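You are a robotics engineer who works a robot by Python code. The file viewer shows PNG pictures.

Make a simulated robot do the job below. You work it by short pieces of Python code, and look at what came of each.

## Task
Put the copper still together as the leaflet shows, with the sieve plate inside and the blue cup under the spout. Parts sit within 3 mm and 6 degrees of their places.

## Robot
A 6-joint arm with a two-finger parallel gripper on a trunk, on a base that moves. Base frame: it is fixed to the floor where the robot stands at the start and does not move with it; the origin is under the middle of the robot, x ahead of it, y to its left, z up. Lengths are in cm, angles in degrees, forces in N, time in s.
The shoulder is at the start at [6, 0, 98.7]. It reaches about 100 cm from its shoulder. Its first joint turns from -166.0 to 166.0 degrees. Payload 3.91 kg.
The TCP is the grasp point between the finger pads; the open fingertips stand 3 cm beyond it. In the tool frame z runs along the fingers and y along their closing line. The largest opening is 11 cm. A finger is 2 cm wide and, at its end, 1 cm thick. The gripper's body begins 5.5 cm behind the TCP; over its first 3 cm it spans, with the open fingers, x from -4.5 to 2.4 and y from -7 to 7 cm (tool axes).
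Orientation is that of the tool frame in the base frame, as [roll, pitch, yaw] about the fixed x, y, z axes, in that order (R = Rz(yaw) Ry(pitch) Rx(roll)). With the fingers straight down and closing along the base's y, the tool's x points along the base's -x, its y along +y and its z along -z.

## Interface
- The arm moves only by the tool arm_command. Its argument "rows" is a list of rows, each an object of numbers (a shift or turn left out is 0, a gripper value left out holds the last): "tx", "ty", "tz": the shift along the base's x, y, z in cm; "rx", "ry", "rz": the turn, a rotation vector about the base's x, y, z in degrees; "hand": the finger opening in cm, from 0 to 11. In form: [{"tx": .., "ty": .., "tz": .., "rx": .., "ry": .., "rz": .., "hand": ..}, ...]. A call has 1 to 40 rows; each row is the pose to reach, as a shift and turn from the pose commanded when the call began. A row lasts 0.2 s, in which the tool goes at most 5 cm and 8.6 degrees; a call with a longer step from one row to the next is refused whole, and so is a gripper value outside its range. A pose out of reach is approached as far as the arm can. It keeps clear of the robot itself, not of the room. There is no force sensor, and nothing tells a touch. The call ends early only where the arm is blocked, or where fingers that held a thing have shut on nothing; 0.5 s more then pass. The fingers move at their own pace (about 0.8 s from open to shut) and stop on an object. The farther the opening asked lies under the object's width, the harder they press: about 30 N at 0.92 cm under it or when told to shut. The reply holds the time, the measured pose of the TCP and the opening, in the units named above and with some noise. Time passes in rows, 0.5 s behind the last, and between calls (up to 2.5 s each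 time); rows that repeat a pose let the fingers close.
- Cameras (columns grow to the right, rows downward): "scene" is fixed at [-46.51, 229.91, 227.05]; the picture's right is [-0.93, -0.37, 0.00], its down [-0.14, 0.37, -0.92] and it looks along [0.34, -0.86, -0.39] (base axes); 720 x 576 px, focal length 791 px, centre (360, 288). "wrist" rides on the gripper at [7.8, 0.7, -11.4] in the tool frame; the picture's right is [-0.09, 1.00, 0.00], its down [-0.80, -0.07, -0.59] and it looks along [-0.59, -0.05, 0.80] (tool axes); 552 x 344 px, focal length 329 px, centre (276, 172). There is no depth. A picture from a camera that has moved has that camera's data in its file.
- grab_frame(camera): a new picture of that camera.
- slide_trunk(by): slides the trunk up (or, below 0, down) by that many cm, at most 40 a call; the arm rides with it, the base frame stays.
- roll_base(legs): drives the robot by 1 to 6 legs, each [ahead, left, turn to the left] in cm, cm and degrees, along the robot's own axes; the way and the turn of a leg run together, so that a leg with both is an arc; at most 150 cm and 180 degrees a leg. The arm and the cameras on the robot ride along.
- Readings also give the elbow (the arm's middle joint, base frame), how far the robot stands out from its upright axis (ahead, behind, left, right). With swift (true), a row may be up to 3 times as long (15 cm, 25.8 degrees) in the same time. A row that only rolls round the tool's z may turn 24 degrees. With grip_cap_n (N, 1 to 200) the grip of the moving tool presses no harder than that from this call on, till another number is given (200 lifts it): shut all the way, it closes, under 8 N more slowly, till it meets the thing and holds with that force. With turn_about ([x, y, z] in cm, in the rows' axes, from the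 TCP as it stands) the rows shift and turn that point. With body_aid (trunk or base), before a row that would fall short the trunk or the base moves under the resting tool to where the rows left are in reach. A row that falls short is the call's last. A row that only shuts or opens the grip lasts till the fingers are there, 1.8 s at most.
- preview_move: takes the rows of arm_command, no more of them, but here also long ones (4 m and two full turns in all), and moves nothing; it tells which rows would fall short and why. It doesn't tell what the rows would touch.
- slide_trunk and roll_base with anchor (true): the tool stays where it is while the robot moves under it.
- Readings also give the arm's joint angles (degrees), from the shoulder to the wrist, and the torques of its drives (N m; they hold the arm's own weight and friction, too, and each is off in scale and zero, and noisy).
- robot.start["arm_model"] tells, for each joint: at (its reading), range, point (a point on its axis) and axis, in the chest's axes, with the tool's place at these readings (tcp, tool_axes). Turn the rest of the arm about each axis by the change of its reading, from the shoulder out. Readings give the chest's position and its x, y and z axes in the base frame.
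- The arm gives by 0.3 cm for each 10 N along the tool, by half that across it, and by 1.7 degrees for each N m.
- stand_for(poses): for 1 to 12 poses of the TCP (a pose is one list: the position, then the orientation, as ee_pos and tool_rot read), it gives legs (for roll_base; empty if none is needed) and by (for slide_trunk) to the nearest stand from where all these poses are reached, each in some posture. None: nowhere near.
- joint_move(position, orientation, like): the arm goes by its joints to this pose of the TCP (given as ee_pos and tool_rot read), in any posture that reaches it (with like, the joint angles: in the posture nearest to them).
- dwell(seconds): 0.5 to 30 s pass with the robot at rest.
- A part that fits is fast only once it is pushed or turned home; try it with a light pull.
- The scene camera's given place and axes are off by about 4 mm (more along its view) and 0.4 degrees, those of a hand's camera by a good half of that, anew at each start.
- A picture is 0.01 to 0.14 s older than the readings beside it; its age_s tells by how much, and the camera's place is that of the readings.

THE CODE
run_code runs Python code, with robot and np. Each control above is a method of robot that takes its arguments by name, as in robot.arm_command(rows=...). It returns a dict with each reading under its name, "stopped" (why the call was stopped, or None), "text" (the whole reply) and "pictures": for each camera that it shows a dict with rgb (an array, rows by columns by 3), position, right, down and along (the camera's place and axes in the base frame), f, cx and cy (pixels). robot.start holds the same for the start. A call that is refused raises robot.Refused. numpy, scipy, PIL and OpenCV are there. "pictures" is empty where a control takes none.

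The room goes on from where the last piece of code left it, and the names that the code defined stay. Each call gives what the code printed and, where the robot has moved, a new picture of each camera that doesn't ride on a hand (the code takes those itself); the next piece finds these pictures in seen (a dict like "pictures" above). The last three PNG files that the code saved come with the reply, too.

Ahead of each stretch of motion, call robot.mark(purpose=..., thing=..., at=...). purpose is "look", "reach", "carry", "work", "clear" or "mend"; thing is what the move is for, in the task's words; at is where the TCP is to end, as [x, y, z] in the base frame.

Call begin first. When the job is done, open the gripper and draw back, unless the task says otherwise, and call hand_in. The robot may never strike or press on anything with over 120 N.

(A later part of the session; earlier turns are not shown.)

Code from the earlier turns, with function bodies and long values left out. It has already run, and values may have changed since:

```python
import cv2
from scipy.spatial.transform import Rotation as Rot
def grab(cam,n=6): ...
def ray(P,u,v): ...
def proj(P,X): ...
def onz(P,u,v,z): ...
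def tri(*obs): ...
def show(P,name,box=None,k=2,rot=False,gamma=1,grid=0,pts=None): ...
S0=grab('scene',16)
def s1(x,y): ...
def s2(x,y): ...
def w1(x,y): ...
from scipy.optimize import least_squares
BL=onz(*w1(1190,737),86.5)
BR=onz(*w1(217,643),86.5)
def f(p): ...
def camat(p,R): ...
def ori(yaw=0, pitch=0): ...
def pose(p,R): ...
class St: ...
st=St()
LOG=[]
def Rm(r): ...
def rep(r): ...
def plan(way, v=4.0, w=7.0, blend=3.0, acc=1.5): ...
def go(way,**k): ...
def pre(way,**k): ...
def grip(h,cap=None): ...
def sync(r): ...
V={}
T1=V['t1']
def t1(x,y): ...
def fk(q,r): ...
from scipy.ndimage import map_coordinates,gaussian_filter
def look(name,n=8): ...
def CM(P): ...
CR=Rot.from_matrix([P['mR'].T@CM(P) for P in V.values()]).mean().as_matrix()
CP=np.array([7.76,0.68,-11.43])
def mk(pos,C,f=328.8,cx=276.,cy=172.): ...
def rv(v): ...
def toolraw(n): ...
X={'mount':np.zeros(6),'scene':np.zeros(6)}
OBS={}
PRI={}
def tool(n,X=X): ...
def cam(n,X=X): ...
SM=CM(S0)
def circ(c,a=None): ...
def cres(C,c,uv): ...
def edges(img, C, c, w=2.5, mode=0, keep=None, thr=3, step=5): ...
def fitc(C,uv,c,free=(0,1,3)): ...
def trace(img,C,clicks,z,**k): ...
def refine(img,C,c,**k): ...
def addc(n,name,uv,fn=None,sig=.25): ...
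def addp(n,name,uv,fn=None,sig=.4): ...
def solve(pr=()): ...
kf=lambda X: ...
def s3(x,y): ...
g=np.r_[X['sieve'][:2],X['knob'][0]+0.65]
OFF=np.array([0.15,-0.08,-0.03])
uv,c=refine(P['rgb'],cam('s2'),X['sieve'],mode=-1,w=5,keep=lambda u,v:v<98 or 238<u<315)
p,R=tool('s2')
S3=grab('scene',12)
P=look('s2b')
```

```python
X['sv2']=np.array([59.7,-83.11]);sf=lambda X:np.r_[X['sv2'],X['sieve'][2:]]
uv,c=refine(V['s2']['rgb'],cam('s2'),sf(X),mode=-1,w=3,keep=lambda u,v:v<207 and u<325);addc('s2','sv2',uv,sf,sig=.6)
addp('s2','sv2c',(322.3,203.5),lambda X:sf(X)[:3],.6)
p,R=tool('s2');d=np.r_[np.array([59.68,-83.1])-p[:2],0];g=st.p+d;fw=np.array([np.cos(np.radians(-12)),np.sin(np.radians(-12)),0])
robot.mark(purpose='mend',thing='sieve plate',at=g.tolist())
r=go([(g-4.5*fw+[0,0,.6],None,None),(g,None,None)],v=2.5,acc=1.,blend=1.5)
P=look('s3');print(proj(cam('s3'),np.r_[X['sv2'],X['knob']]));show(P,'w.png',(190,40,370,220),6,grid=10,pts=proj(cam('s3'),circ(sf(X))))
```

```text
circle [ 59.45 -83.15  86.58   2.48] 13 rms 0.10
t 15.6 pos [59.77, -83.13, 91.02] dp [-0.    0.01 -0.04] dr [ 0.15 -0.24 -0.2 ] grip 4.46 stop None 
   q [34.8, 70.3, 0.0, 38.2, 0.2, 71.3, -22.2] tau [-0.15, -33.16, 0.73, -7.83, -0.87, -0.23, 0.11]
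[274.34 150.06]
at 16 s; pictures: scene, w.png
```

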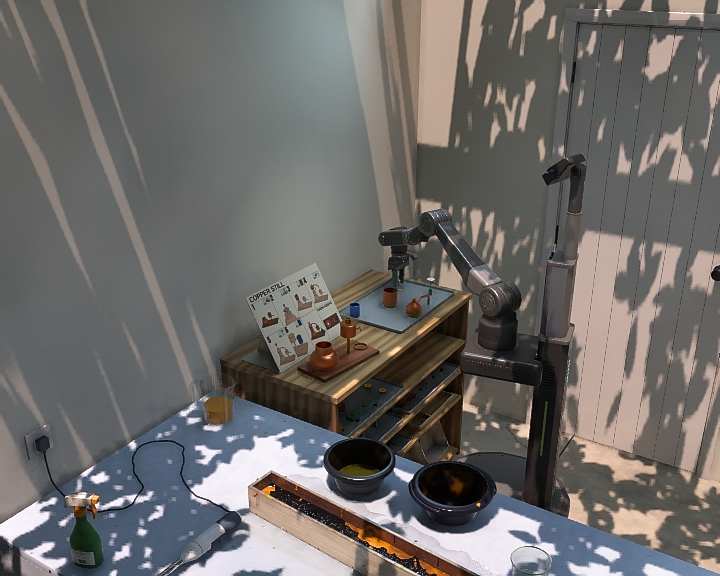

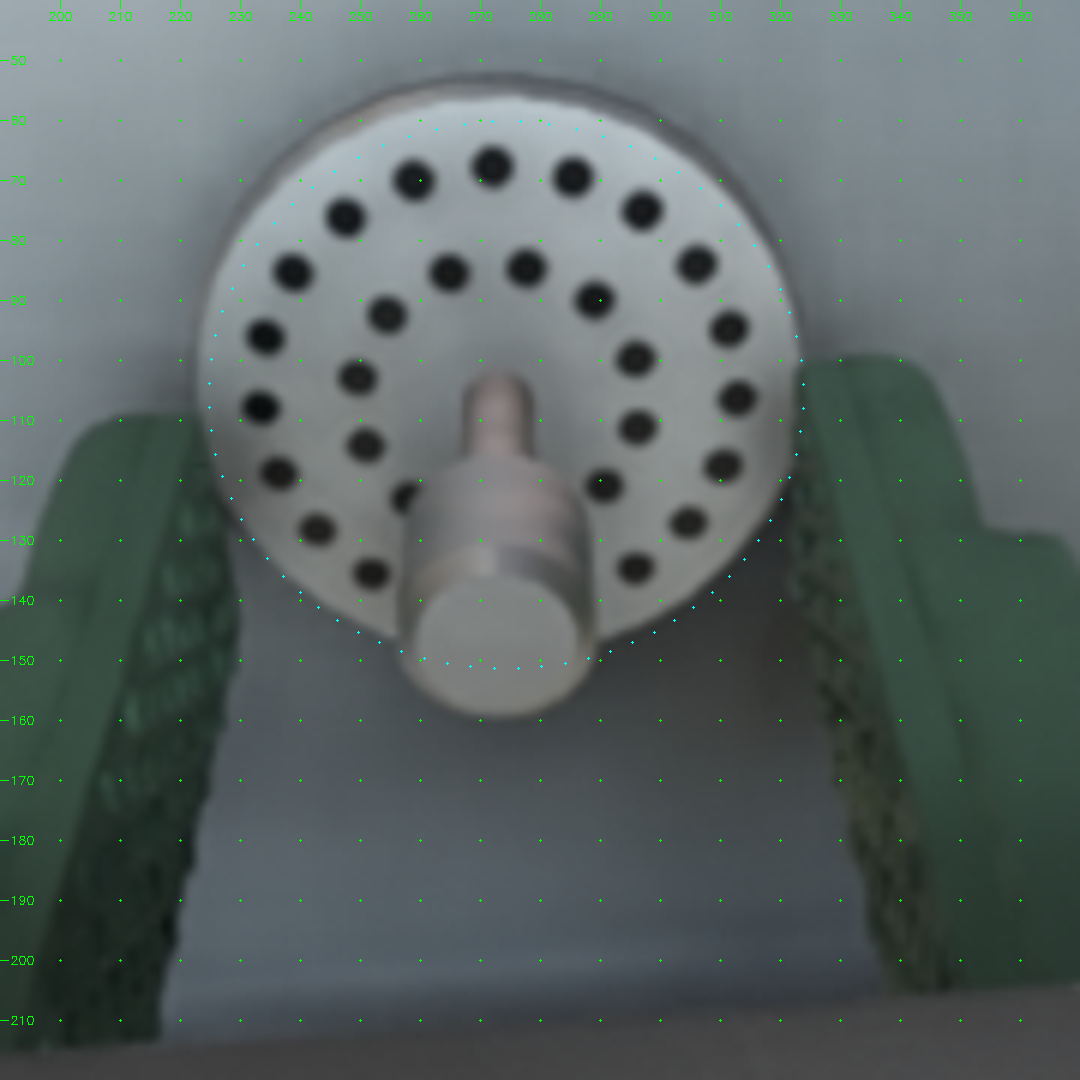

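```python
uv,c=trace(P['rgb'],cam('s3'),np.array([190,40])+np.array([(199,360),(490,97),(800,340),(680,607),(320,607)])/6,86.6,mode=-1,w=1.5,keep=lambda u,v:v<98 or (236<u<254 or 292<u<316));addc('s3','sv2',uv,sf,sig=.4)
addp('s3','knob',(190+496/6,40+643/6),lambda X:np.r_[X['sv2'],X['knob']])
solve(['sieve','sv2','knob','tip','rim'])
robot.mark(purpose='reach',thing='sieve plate',at=st.p.tolist())
r=grip(0,20)
P=look('s4');show(P,'w.png',(190,40,370,220),6,grid=10,pts=proj(cam('s3'),circ(sf(X))))
```

```text
circle [ 59.53 -83.11  86.6    2.56] 44 rms 0.13
cost 25.3 645 big: {}
mount [ 0.07  0.01  0.47  0.15 -0.05  0.04] +- [0.04 0.15 0.16 0.15 0.14 0.08]
sieve [ 52.65 -84.08  86.69   2.54] +- [0.14 0.08 0.22 0.02]
sv2 [ 59.45 -83.09] +- [0.15 0.06]
knob [90.5] +- [0.2]
tip [0.1  0.94 2.91 0.04] +- [0.13 0.02 0.19 0.03]
rim [59.4  -1.28 96.51  2.92] +- [0.26 0.14 0.39 0.03]
t 17.1 pos [59.68, -83.15, 91.05] dp [-0.09 -0.01 -0.01] dr [-0.   0.  -0.1] grip 1.33 stop None 
   q [34.7, 70.5, 0.0, 37.9, 0.0, 71.6, -22.1] tau [-1.31, -32.27, 0.4, -8.47, -0.85, -0.1, 0.17]
at 17 s; pictures: scene, w.png
```

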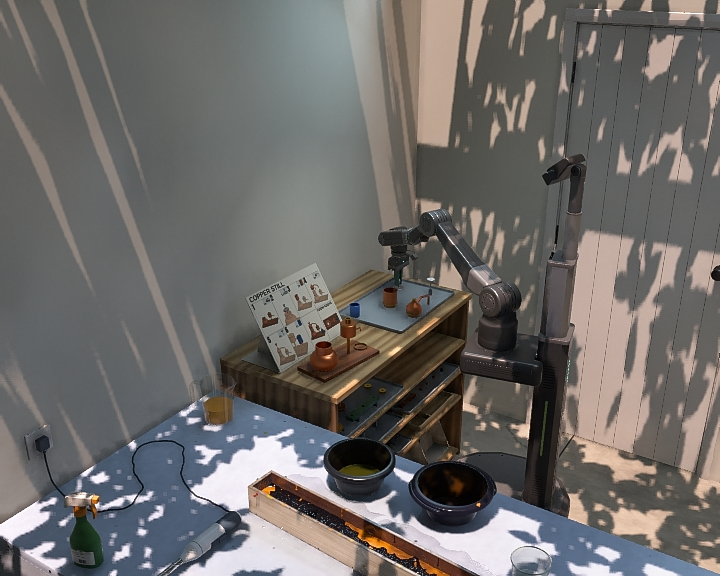

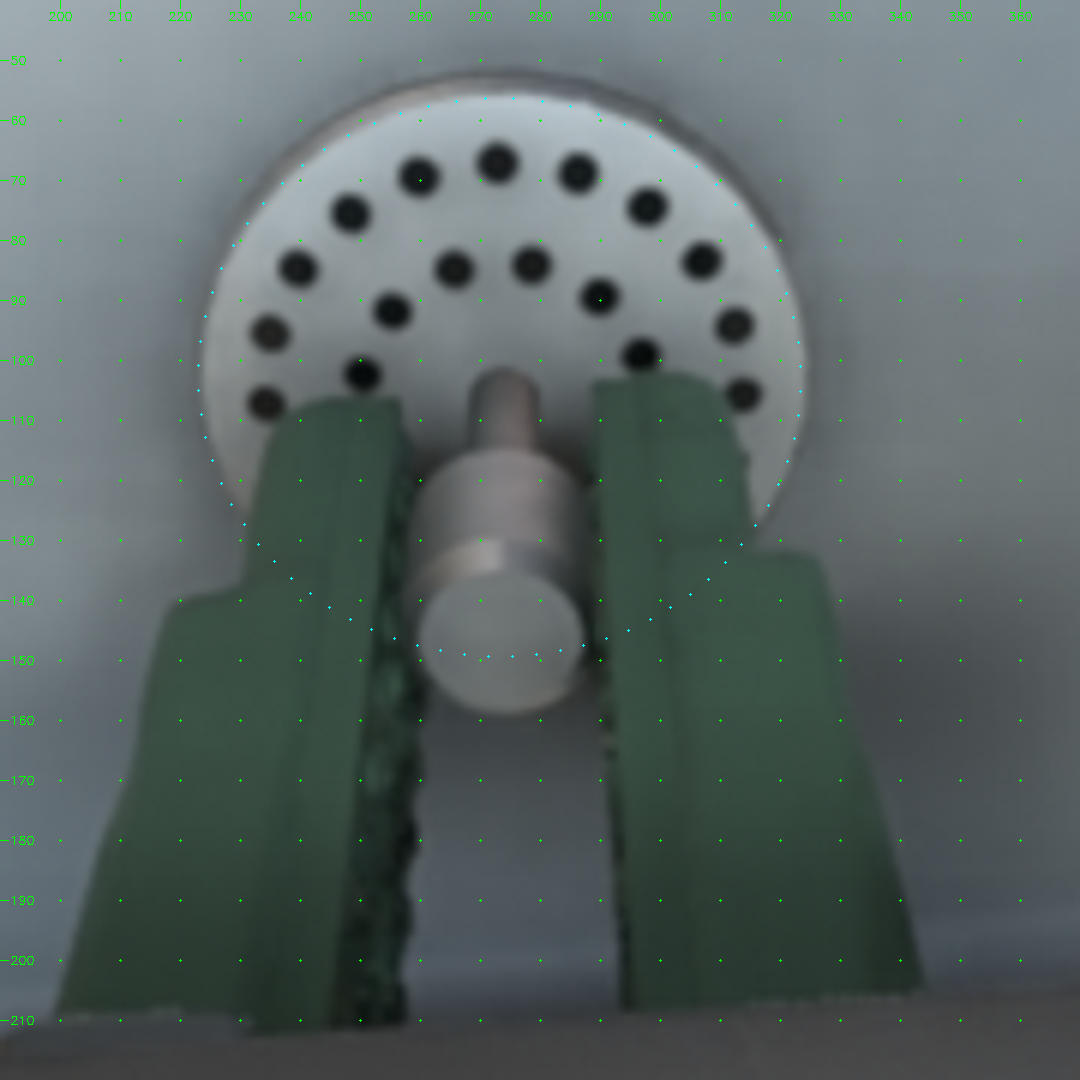

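```python
robot.mark(purpose='carry',thing='sieve plate',at=[59.6,-1.3,98.3])
r=go([(st.p+[0,0,14],None,None),([57,-48,114],None,None),([58,-7,112],None,None)],v=4.6,blend=9)
P=look('p1');C=cam('p1');show(P,'w.png',(0,0,552,240),3,grid=20,pts=np.r_[proj(C,circ(X['rim'])),proj(C,circ(X['ring']))])
```

```text
t 22.9 pos [57.75, -6.92, 112.04] dp [-0.25  0.08  0.04] dr [-0.   0.  -0.1] grip 1.3 stop None 
   q [-35.0, 44.0, 0.0, 54.6, 0.0, 81.3, 47.7] tau [-0.92, -26.14, 0.39, -8.94, -0.95, -0.24, 0.19]
at 23 s; pictures: scene, w.png
```

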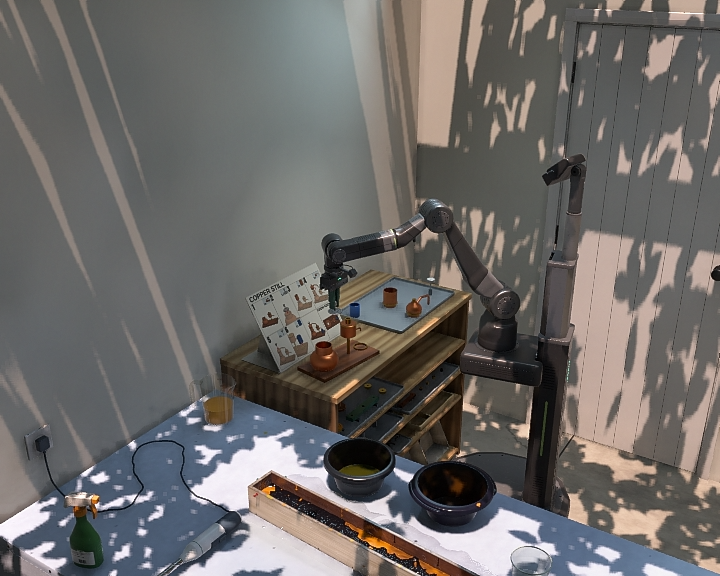

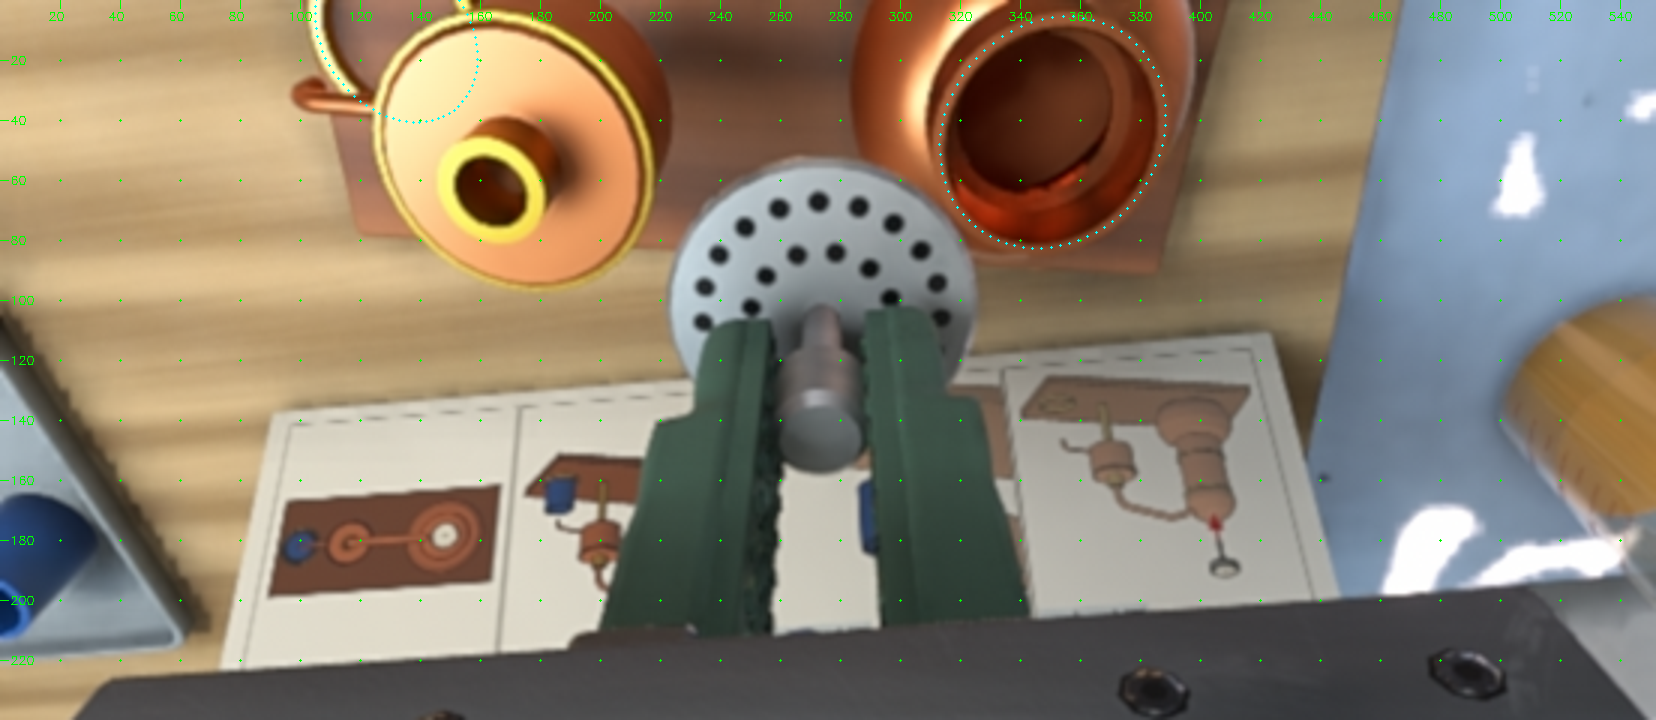

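```python
def mk_pts(*a): return np.concatenate(a)
uv1,c=refine(P['rgb'],C,X['rim'],mode=2,w=3);addc('p1','rim',uv1)
X['sock']=np.array([55,-13.8,102.2,1.15,.75])
uv2,c=trace(P['rgb'],C,np.array([(439,180),(485,136),(546,198),(500,243)])/3,102.2,mode=-1);addc('p1','sock',uv2,lambda X:X['sock'][:4])
uv3,c=trace(P['rgb'],C,np.array([(455,183),(487,155),(529,197),(497,227)])/3,102.2,mode=1);addc('p1','socki',uv3,lambda X:X['sock'][[0,1,2,4]])
addp('S','sock',s1(862,511)[1:])
uv4,c=refine(P['rgb'],C,X['ring'],mode=2,w=3.5,keep=lambda u,v:u<122 and v<29);addc('p1','ring',uv4,sig=.5)
addp('p1','c3',(1156/3,274/3),sig=.7)
X['lbl']=BL.copy();X['lbr']=BR.copy()
addp('p1','lbl',(1269/3,333/3),sig=.6);addp('w0','lbl',w1(1190,737)[1:],sig=.6);addp('p1','lbr',(273/3,413/3),sig=.6);addp('w0','lbr',w1(217,643)[1:],sig=.6)
solve(['rim','sock','ring','sieve','c3','lbl','lbr','v_p1','v_w0']);print(np.linalg.norm(X['lbl']-X['lbr']))
show(P,'w.png',(280,0,410,100),10,grid=10,pts=uv1,gamma=.6)
# sieve holes
def dots(P,guess):
    g=gaussian_filter(P['rgb'].mean(2),1.6);out=[]
    for u,v in guess:
        i,j=int(v),int(u);sub=g[i-3:i+4,j-3:j+4];a,b=np.unravel_index(sub.argmin(),sub.shape);i+=a-3;j+=b-3
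        out.append([j+.5+.5*(g[i,j-1]-g[i,j+1])/(g[i,j-1]-2*g[i,j]+g[i,j+1]),i+.5+.5*(g[i-1,j]-g[i+1,j])/(g[i-1,j]-2*g[i,j]+g[i+1,j])])
    return np.array(out)
G=np.array([190,40])+np.array([(269,333),(298,269),(351,214),(419,177),(497,164),(578,174),(647,206),(702,262),(734,325),(393,312),(455,269),(531,266),(599,297)])/6
d3=dots(V['s3'],G);d4=dots(V['s4'],G);d5=dots(P,G);print((d4-d3).T,(d5-d3).T)
show(P,'w2.png',(190,40,370,220),6,grid=10,pts=d5)
```

```text
circle [59.47 -1.33 96.51  2.85] 71 rms 0.11
  circle [ 55.08 -13.53 102.2    1.12] 68 rms 0.13
  circle [ 55.09 -13.53 102.2    0.76] 72 rms 0.08
  circle [ 52.74 -19.84  88.26   2.51] 12 rms 0.08
cost 34.7 886 big: {}
mount [0.06 0.07 0.52 0.26 0.04 0.04] +- [0.04 0.15 0.16 0.15 0.12 0.08]
rim [59.62 -1.28 96.14  2.91] +- [0.15 0.07 0.24 0.02]
sock [ 55.16 -13.64 102.03   1.13   0.76] +- [0.15 0.15 0.32 0.02 0.01]
ring [ 52.76 -19.88  88.16   2.54] +- [0.16 0.16 0.31 0.02]
sieve [ 52.7  -84.07  86.63   2.54] +- [0.13 0.08 0.22 0.02]
c3 [68.55  2.93 87.22] +- [0.22 0.11 0.32]
lbl [73.12  7.33 86.1 ] +- [0.33 0.15 0.47]
lbr [ 64.22 -33.88  86.24] +- [0.36 0.58 0.73]
v_p1 [-0.02 -0.02  0.06  0.02  0.01  0.02] +- [0.06 0.06 0.07 0.07 0.08 0.08]
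v_w0 [ 0.04  0.01 -0.04  0.01  0.01 -0.  ] +- [0.06 0.06 0.06 0.07 0.07 0.08]
42.160148594841864
[[ 0.86  0.92  0.87  0.84  0.85  0.86  0.87  0.83  0.72  0.91  0.87  0.87
   0.88]
 [-0.53 -0.61 -0.66 -0.66 -0.54 -0.62 -0.57 -0.58 -0.46 -0.57 -0.56 -0.53
  -0.52]] [[ 0.78  0.85  0.77  0.73  0.82  0.87  0.83  0.8   0.72  0.93  0.8   0.89
   0.85]
 [-0.54 -0.63 -0.61 -0.63 -0.57 -0.59 -0.53 -0.53 -0.34 -0.52 -0.49 -0.47
  -0.49]]
at 23 s; pictures: w.png, w2.png
```

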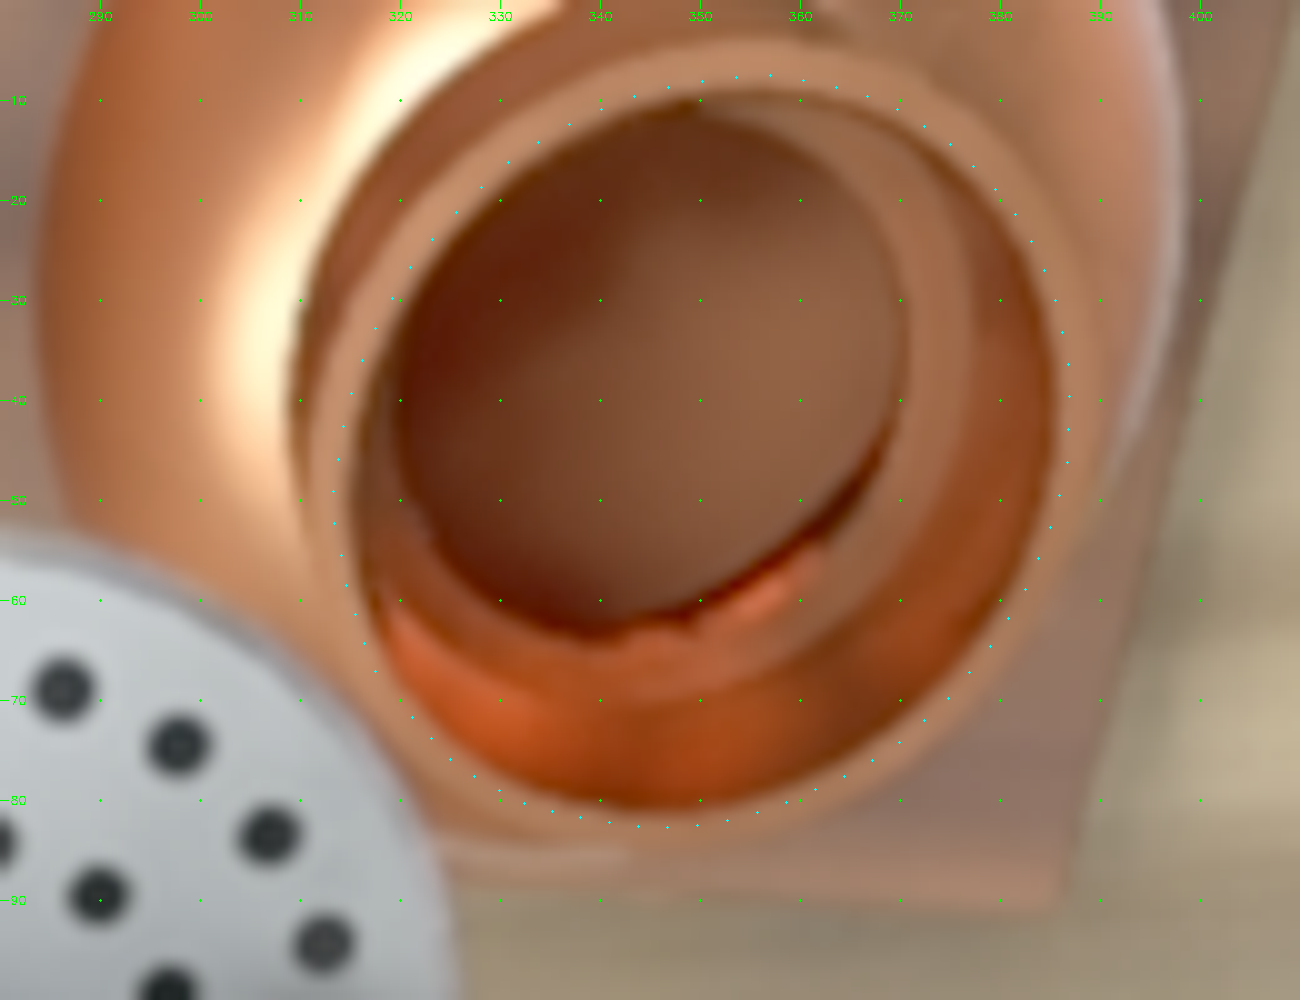

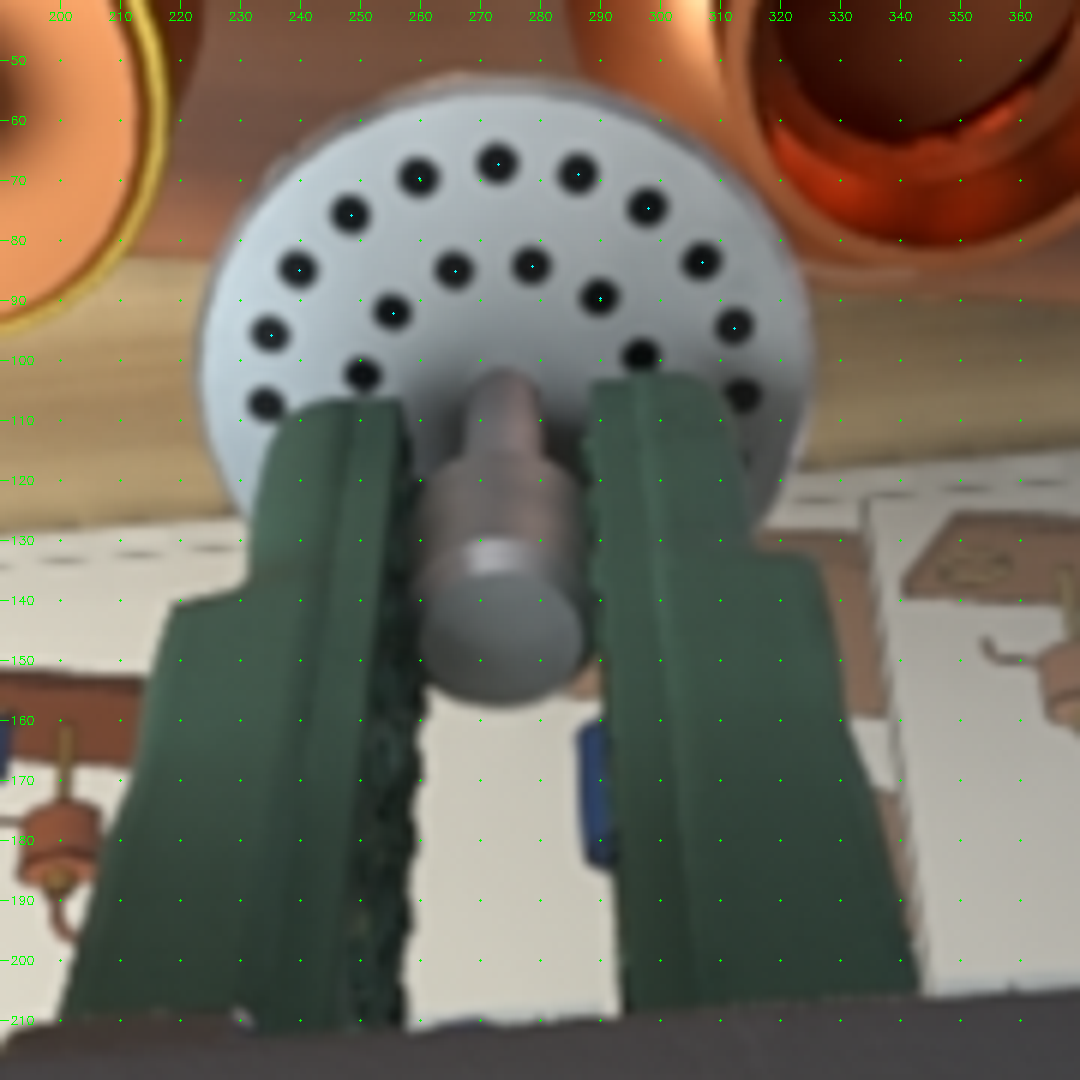

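```python
c0=X['rim'].copy();c0[3]=2.75
uv1,c=refine(P['rgb'],cam('p1'),c0,mode=1,w=2);addc('p1','rim',uv1)
uv,c=refine(V['w0']['rgb'],cam('w0'),c0,mode=1,w=1.5);addc('w0','rim',uv,sig=.35)
solve(['rim','sock','ring','sieve'])
C=cam('p1')
lo=np.array([280,0])+np.array([(971,300),(972,380),(957,465),(922,545),(865,612),(790,665),(700,697),(620,700),(530,697)])/10
li=np.array([280,0])+np.array([(800,133),(870,200),(903,290),(903,390),(880,470),(825,545),(740,605),(660,630),(590,640)])/10
print(fitc(C,lo,X['rim'],free=(2,)),fitc(C,lo,X['rim'],free=(2,3)),fitc(C,li,X['rim'],free=(2,3)))
p,R=tool('s3');hs=R.T@(sf(X)[:3]-p);print(hs)
T=cam('T');hs=onz(T,*(proj(T,hs)+[.83,-.54]),hs[2]);print(hs)
for n in ('s1','s2','s3','s4','p1'): print(n,tool(n)[0]-V[n]['cp'],Rot.from_matrix(tool(n)[1]@V[n]['cR'].T).as_rotvec(degrees=True))
```

```text
circle [59.61 -1.27 96.14  2.81] 71 rms 0.14
  circle [59.63 -1.28 96.14  2.77] 69 rms 0.14
cost 31.4 894 big: {}
mount [ 0.07  0.02  0.47  0.15 -0.02  0.04] +- [0.04 0.15 0.16 0.14 0.12 0.08]
rim [59.54 -1.29 96.32  2.79] +- [0.15 0.07 0.24 0.02]
sock [ 55.11 -13.58 102.15   1.13   0.76] +- [0.15 0.15 0.32 0.02 0.01]
ring [ 52.72 -19.86  88.28   2.53] +- [0.16 0.16 0.31 0.02]
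sieve [ 52.66 -84.08  86.69   2.54] +- [0.13 0.08 0.22 0.02]
(array([59.54, -1.29, 93.82,  2.79]), array([ 0.71,  0.35, -0.37, -0.94, -0.82, -0.41,  0.28,  1.26,  0.5 ])) (array([59.54, -1.29, 94.36,  2.61]), array([-0.11,  0.02, -0.32, -0.63, -0.36,  0.08,  0.65,  1.4 ,  0.19])) (array([59.54, -1.29, 93.53,  2.24]), array([ 0.16, -0.14, -0.05, -0.19, -0.54, -0.19,  0.36,  0.75,  0.14]))
[ 0.27 -0.06  4.33]
[ 0.29 -0.01  4.33]
s1 [ 0.18 -0.08 -0.06] [ 0.16 -0.13 -0.22]
s2 [-0.08  0.03  0.03] [ 0.19 -0.18 -0.23]
s3 [-0.05  0.03 -0.03] [ 0.13 -0.2  -0.21]
s4 [-0.07  0.01 -0.02] [ 0.03 -0.02 -0.19]
p1 [-0.2   0.06  0.12] [-0.04  0.05 -0.14]
at 23 s; pictures: none, as the robot has not moved
```

```python
st.p=st.p+[-.2,.06,.1]
g=X['rim'][:3]-st.R@hs+[0,0,1.5];print(g)
robot.mark(purpose='carry',thing='sieve plate',at=g.tolist())
r=go([(g+[0,0,4],None,None),(g,None,None)],v=3,acc=1.1)
P=look('p2');C=cam('p2');show(P,'w.png',(190,10,370,170),7,grid=10,pts=proj(C,circ(X['rim'])),gamma=.7)
```

```text
[ 59.83  -1.34 102.16]
t 24.6 pos [60.01, -1.42, 102.14] dp [ 0.18 -0.08 -0.02] dr [-0.1   0.02 -0.1 ] grip 1.3 stop None 
   q [-37.9, 55.3, 0.0, 50.4, 0.0, 74.3, 50.6] tau [-0.63, -29.92, 0.64, -8.57, -0.93, -0.23, 0.16]
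at 25 s; pictures: scene, w.png
```

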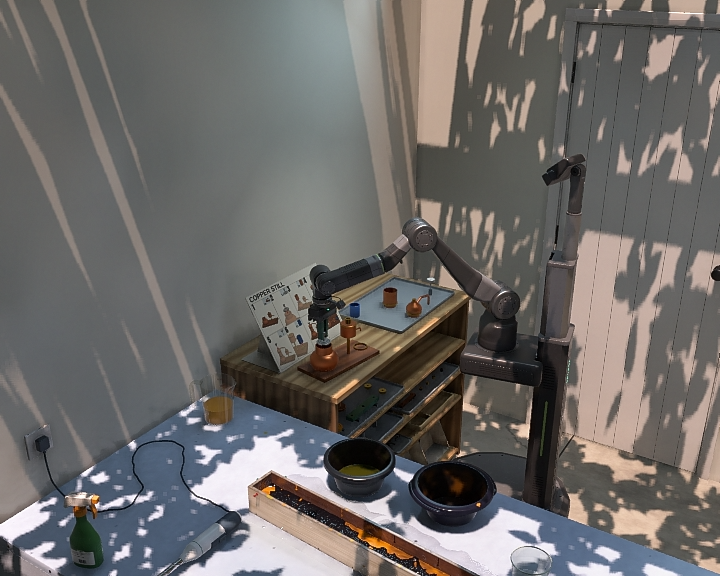

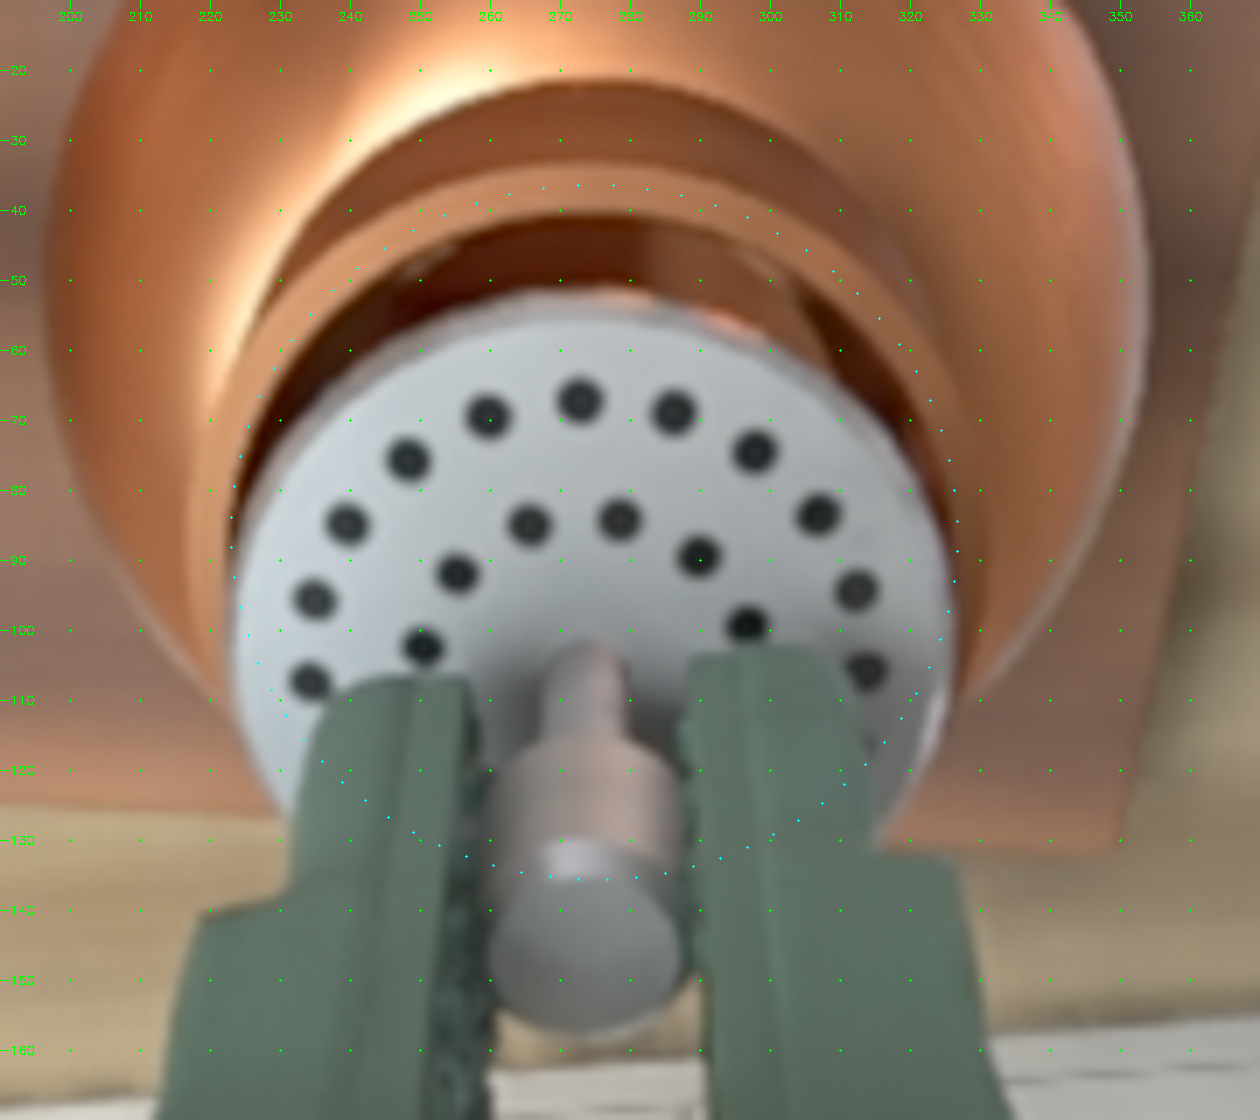

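```python
o7=lambda *a:np.array([190,10])+np.array(a)/7
uv1,c=trace(P['rgb'],C,o7((238,490),(330,315),(590,212),(850,320),(940,480)),96.3,mode=1,w=2,keep=lambda u,v:v<77);addc('p2','rim',uv1)
X['rimo']=np.array([3.1]);rof=lambda X:np.r_[X['rim'][:3],X['rimo']]
uv2,c=trace(P['rgb'],C,o7((187,540),(270,310),(590,163),(870,280),(985,520)),96.3,mode=-1,w=2,thr=2,keep=lambda u,v:v<100);addc('p2','rimo',uv2,rof,sig=.35)
uv3,c=refine(V['p1']['rgb'],cam('p1'),rof(X),mode=-1,w=2,thr=2,keep=lambda u,v:v<55 or u>330);addc('p1','rimo',uv3,rof,sig=.35)
addp('p2','c3',o7(1114,856),sig=.7)
for nm,fn,m in (('sock',lambda X:X['sock'][:4],-1),('socki',lambda X:X['sock'][[0,1,2,4]],1)): print(proj(C,fn(X)[:3]))
solve(['rim','rimo','sock','v_p2','v_p1'])
p,R=tool('p2');print(p,p-st.p,'sieve - rim',p+R@hs-X['rim'][:3])
C=cam('p2');show(P,'w.png',(0,0,552,240),3,grid=20,pts=np.r_[uv1,uv2,proj(C,circ(X['sock'][:4])),proj(C,circ(X['ring'])),proj(C,[X['lbl'],X['lbr']])])
```

```text
circle [59.7  -1.38 96.3   2.79] 27 rms 0.17
  circle [59.7  -1.39 96.3   3.11] 28 rms 0.11
  circle [59.52 -1.31 96.32  3.1 ] 49 rms 0.15
[-63.53 135.08]
[-63.53 135.08]
cost 38.4 1006 big: {}
mount [ 0.07 -0.02  0.43  0.08 -0.05  0.05] +- [0.04 0.15 0.15 0.13 0.11 0.08]
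rim [59.58 -1.33 96.33  2.79] +- [0.14 0.05 0.21 0.01]
rimo [3.1] +- [0.02]
sock [ 55.14 -13.62 102.18   1.13   0.76] +- [0.14 0.14 0.31 0.02 0.01]
v_p2 [-0.08  0.04 -0.03  0.01  0.02  0.01] +- [0.06 0.05 0.06 0.08 0.08 0.08]
v_p1 [ 0.04 -0.03  0.07 -0.05  0.01  0.  ] +- [0.05 0.05 0.06 0.08 0.08 0.08]
[ 59.96  -1.4  102.13] [ 0.13 -0.06 -0.03] sieve - rim [ 0.08 -0.02  1.46]
at 25 s; pictures: w.png
```

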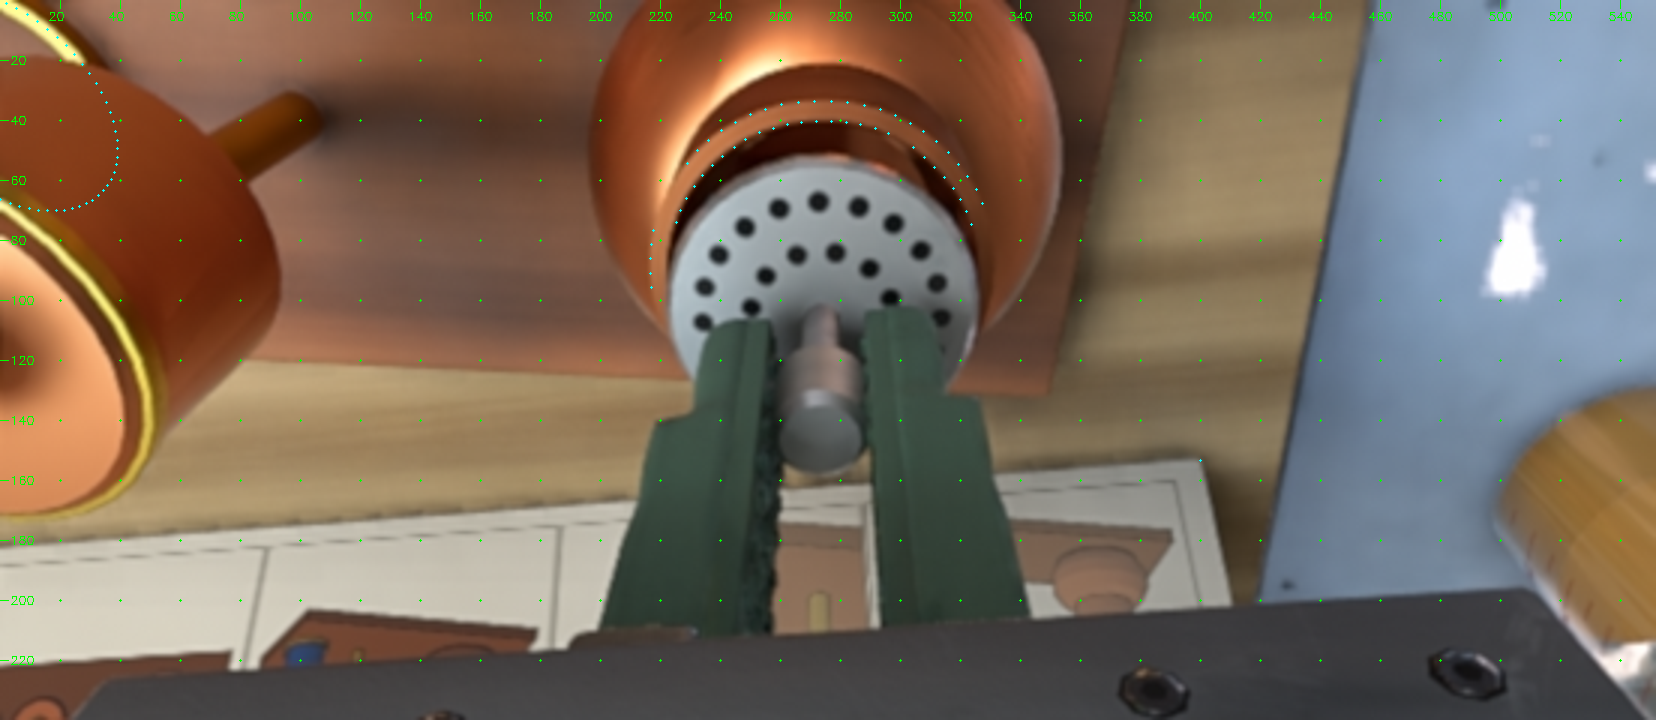

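```python
def held_sieve():
    p,R=tool('s3');hs=R.T@(sf(X)[:3]-p);T=cam('T');return onz(T,*(proj(T,hs)+[.83,-.54]),hs[2])
hs=held_sieve();p,R=tool('p2');e=p+R@hs-X['rim'][:3];print(e)
st.p=p.copy()
g=st.p+[-e[0],-e[1],-3.7]
robot.mark(purpose='carry',thing='sieve plate',at=g.tolist())
r=go([(np.r_[g[:2],st.p[2]-.8],None,None),(g,None,None)],v=.9,acc=.5,blend=.3)
P=look('p3');C=cam('p3');show(P,'w.png',(190,30,370,200),6,grid=10,pts=proj(C,circ(X['rim'])),gamma=.7);print((dots(P,G)-d5).mean(0))
```

```text
[ 0.05 -0.02  1.49]
t 25.9 pos [60.0, -1.38, 98.51] dp [0.09 0.   0.08] dr [-0.02 -0.1  -0.1 ] grip 1.3 stop None 
   q [-38.0, 57.5, 0.0, 52.2, -0.1, 70.1, 50.6] tau [-1.57, -26.86, 0.85, -6.7, -0.34, -0.19, 0.09]
[-0.12  0.05]
at 26 s; pictures: scene, w.png
```

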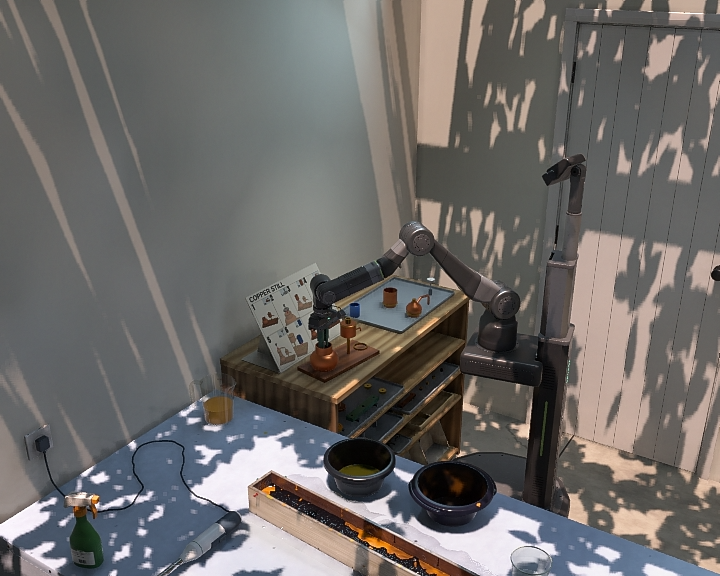

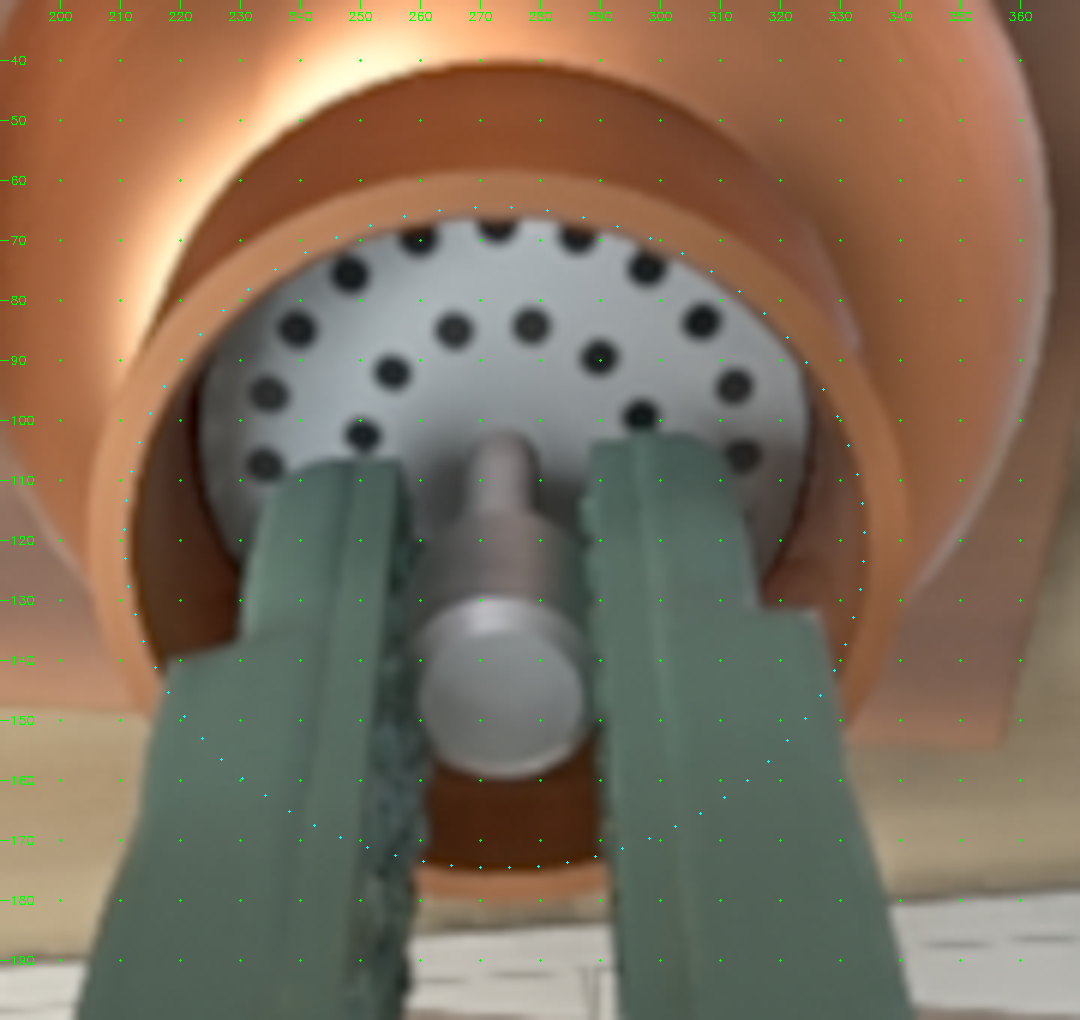

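```python
uv1,c=refine(P['rgb'],C,X['rim'],mode=0,w=3,keep=lambda u,v:(v<131) or (263<u<288));addc('p3','rim',uv1,sig=.35)
uv2,c=refine(P['rgb'],C,rof(X),mode=-1,w=3,thr=2,keep=lambda u,v:(v<82));addc('p3','rimo',uv2,rof,sig=.35)
robot.mark(purpose='clear',thing='sieve plate',at=(st.p+[0,0,12]).tolist())
r=grip(2.3)
r=go([(st.p+[0,0,6],None,2.3),(st.p+[-.5,-2,12],None,6)],v=4,acc=1.3)
P=look('p4');C=cam('p4');show(P,'w2.png',(220,0,400,130),7,grid=10,pts=proj(C,circ(X['rim'])),gamma=.7)
robot.mark(purpose='reach',thing='column',at=[56.2,-63,104])
r=go([([57.5,-25,113],None,9),([56.4,-58,111],None,9),([56.4,-63,104],None,9)],v=4.6,blend=7)
P=look('c1');C=cam('c1');show(P,'w.png',(0,0,552,240),3,grid=20,pts=proj(C,circ(X['col'])))
```

```text
circle [59.67 -1.32 96.33  2.8 ] 38 rms 0.31
  circle [59.65 -1.32 96.33  3.09] 18 rms 0.10
t 26.8 pos [59.98, -1.39, 98.34] dp [ 0.07 -0.01 -0.09] dr [-0.1   0.02 -0.1 ] grip 2.31 stop None 
   q [-38.0, 57.7, 0.0, 52.2, 0.0, 70.1, 50.6] tau [-0.44, -29.84, 0.57, -7.95, -0.85, -0.17, 0.2]
t 28.4 pos [59.36, -3.31, 110.41] dp [-0.05  0.07 -0.02] dr [ 0.06 -0.22  0.  ] grip 6.04 stop None 
   q [-37.0, 48.8, 0.0, 48.9, -0.2, 81.9, 49.6] tau [-0.96, -27.34, 0.44, -8.4, -0.93, -0.22, 0.23]
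t 32.8 pos [56.52, -63.01, 104.04] dp [ 0.12 -0.01  0.04] dr [ 0.17 -0.14  0.  ] grip 8.92 stop None 
   q [20.2, 44.0, 0.0, 68.5, 0.2, 67.2, -7.8] tau [-0.23, -25.04, 0.59, -7.77, -0.87, -0.11, 0.17]
at 33 s; pictures: scene, w2.png, w.png
```

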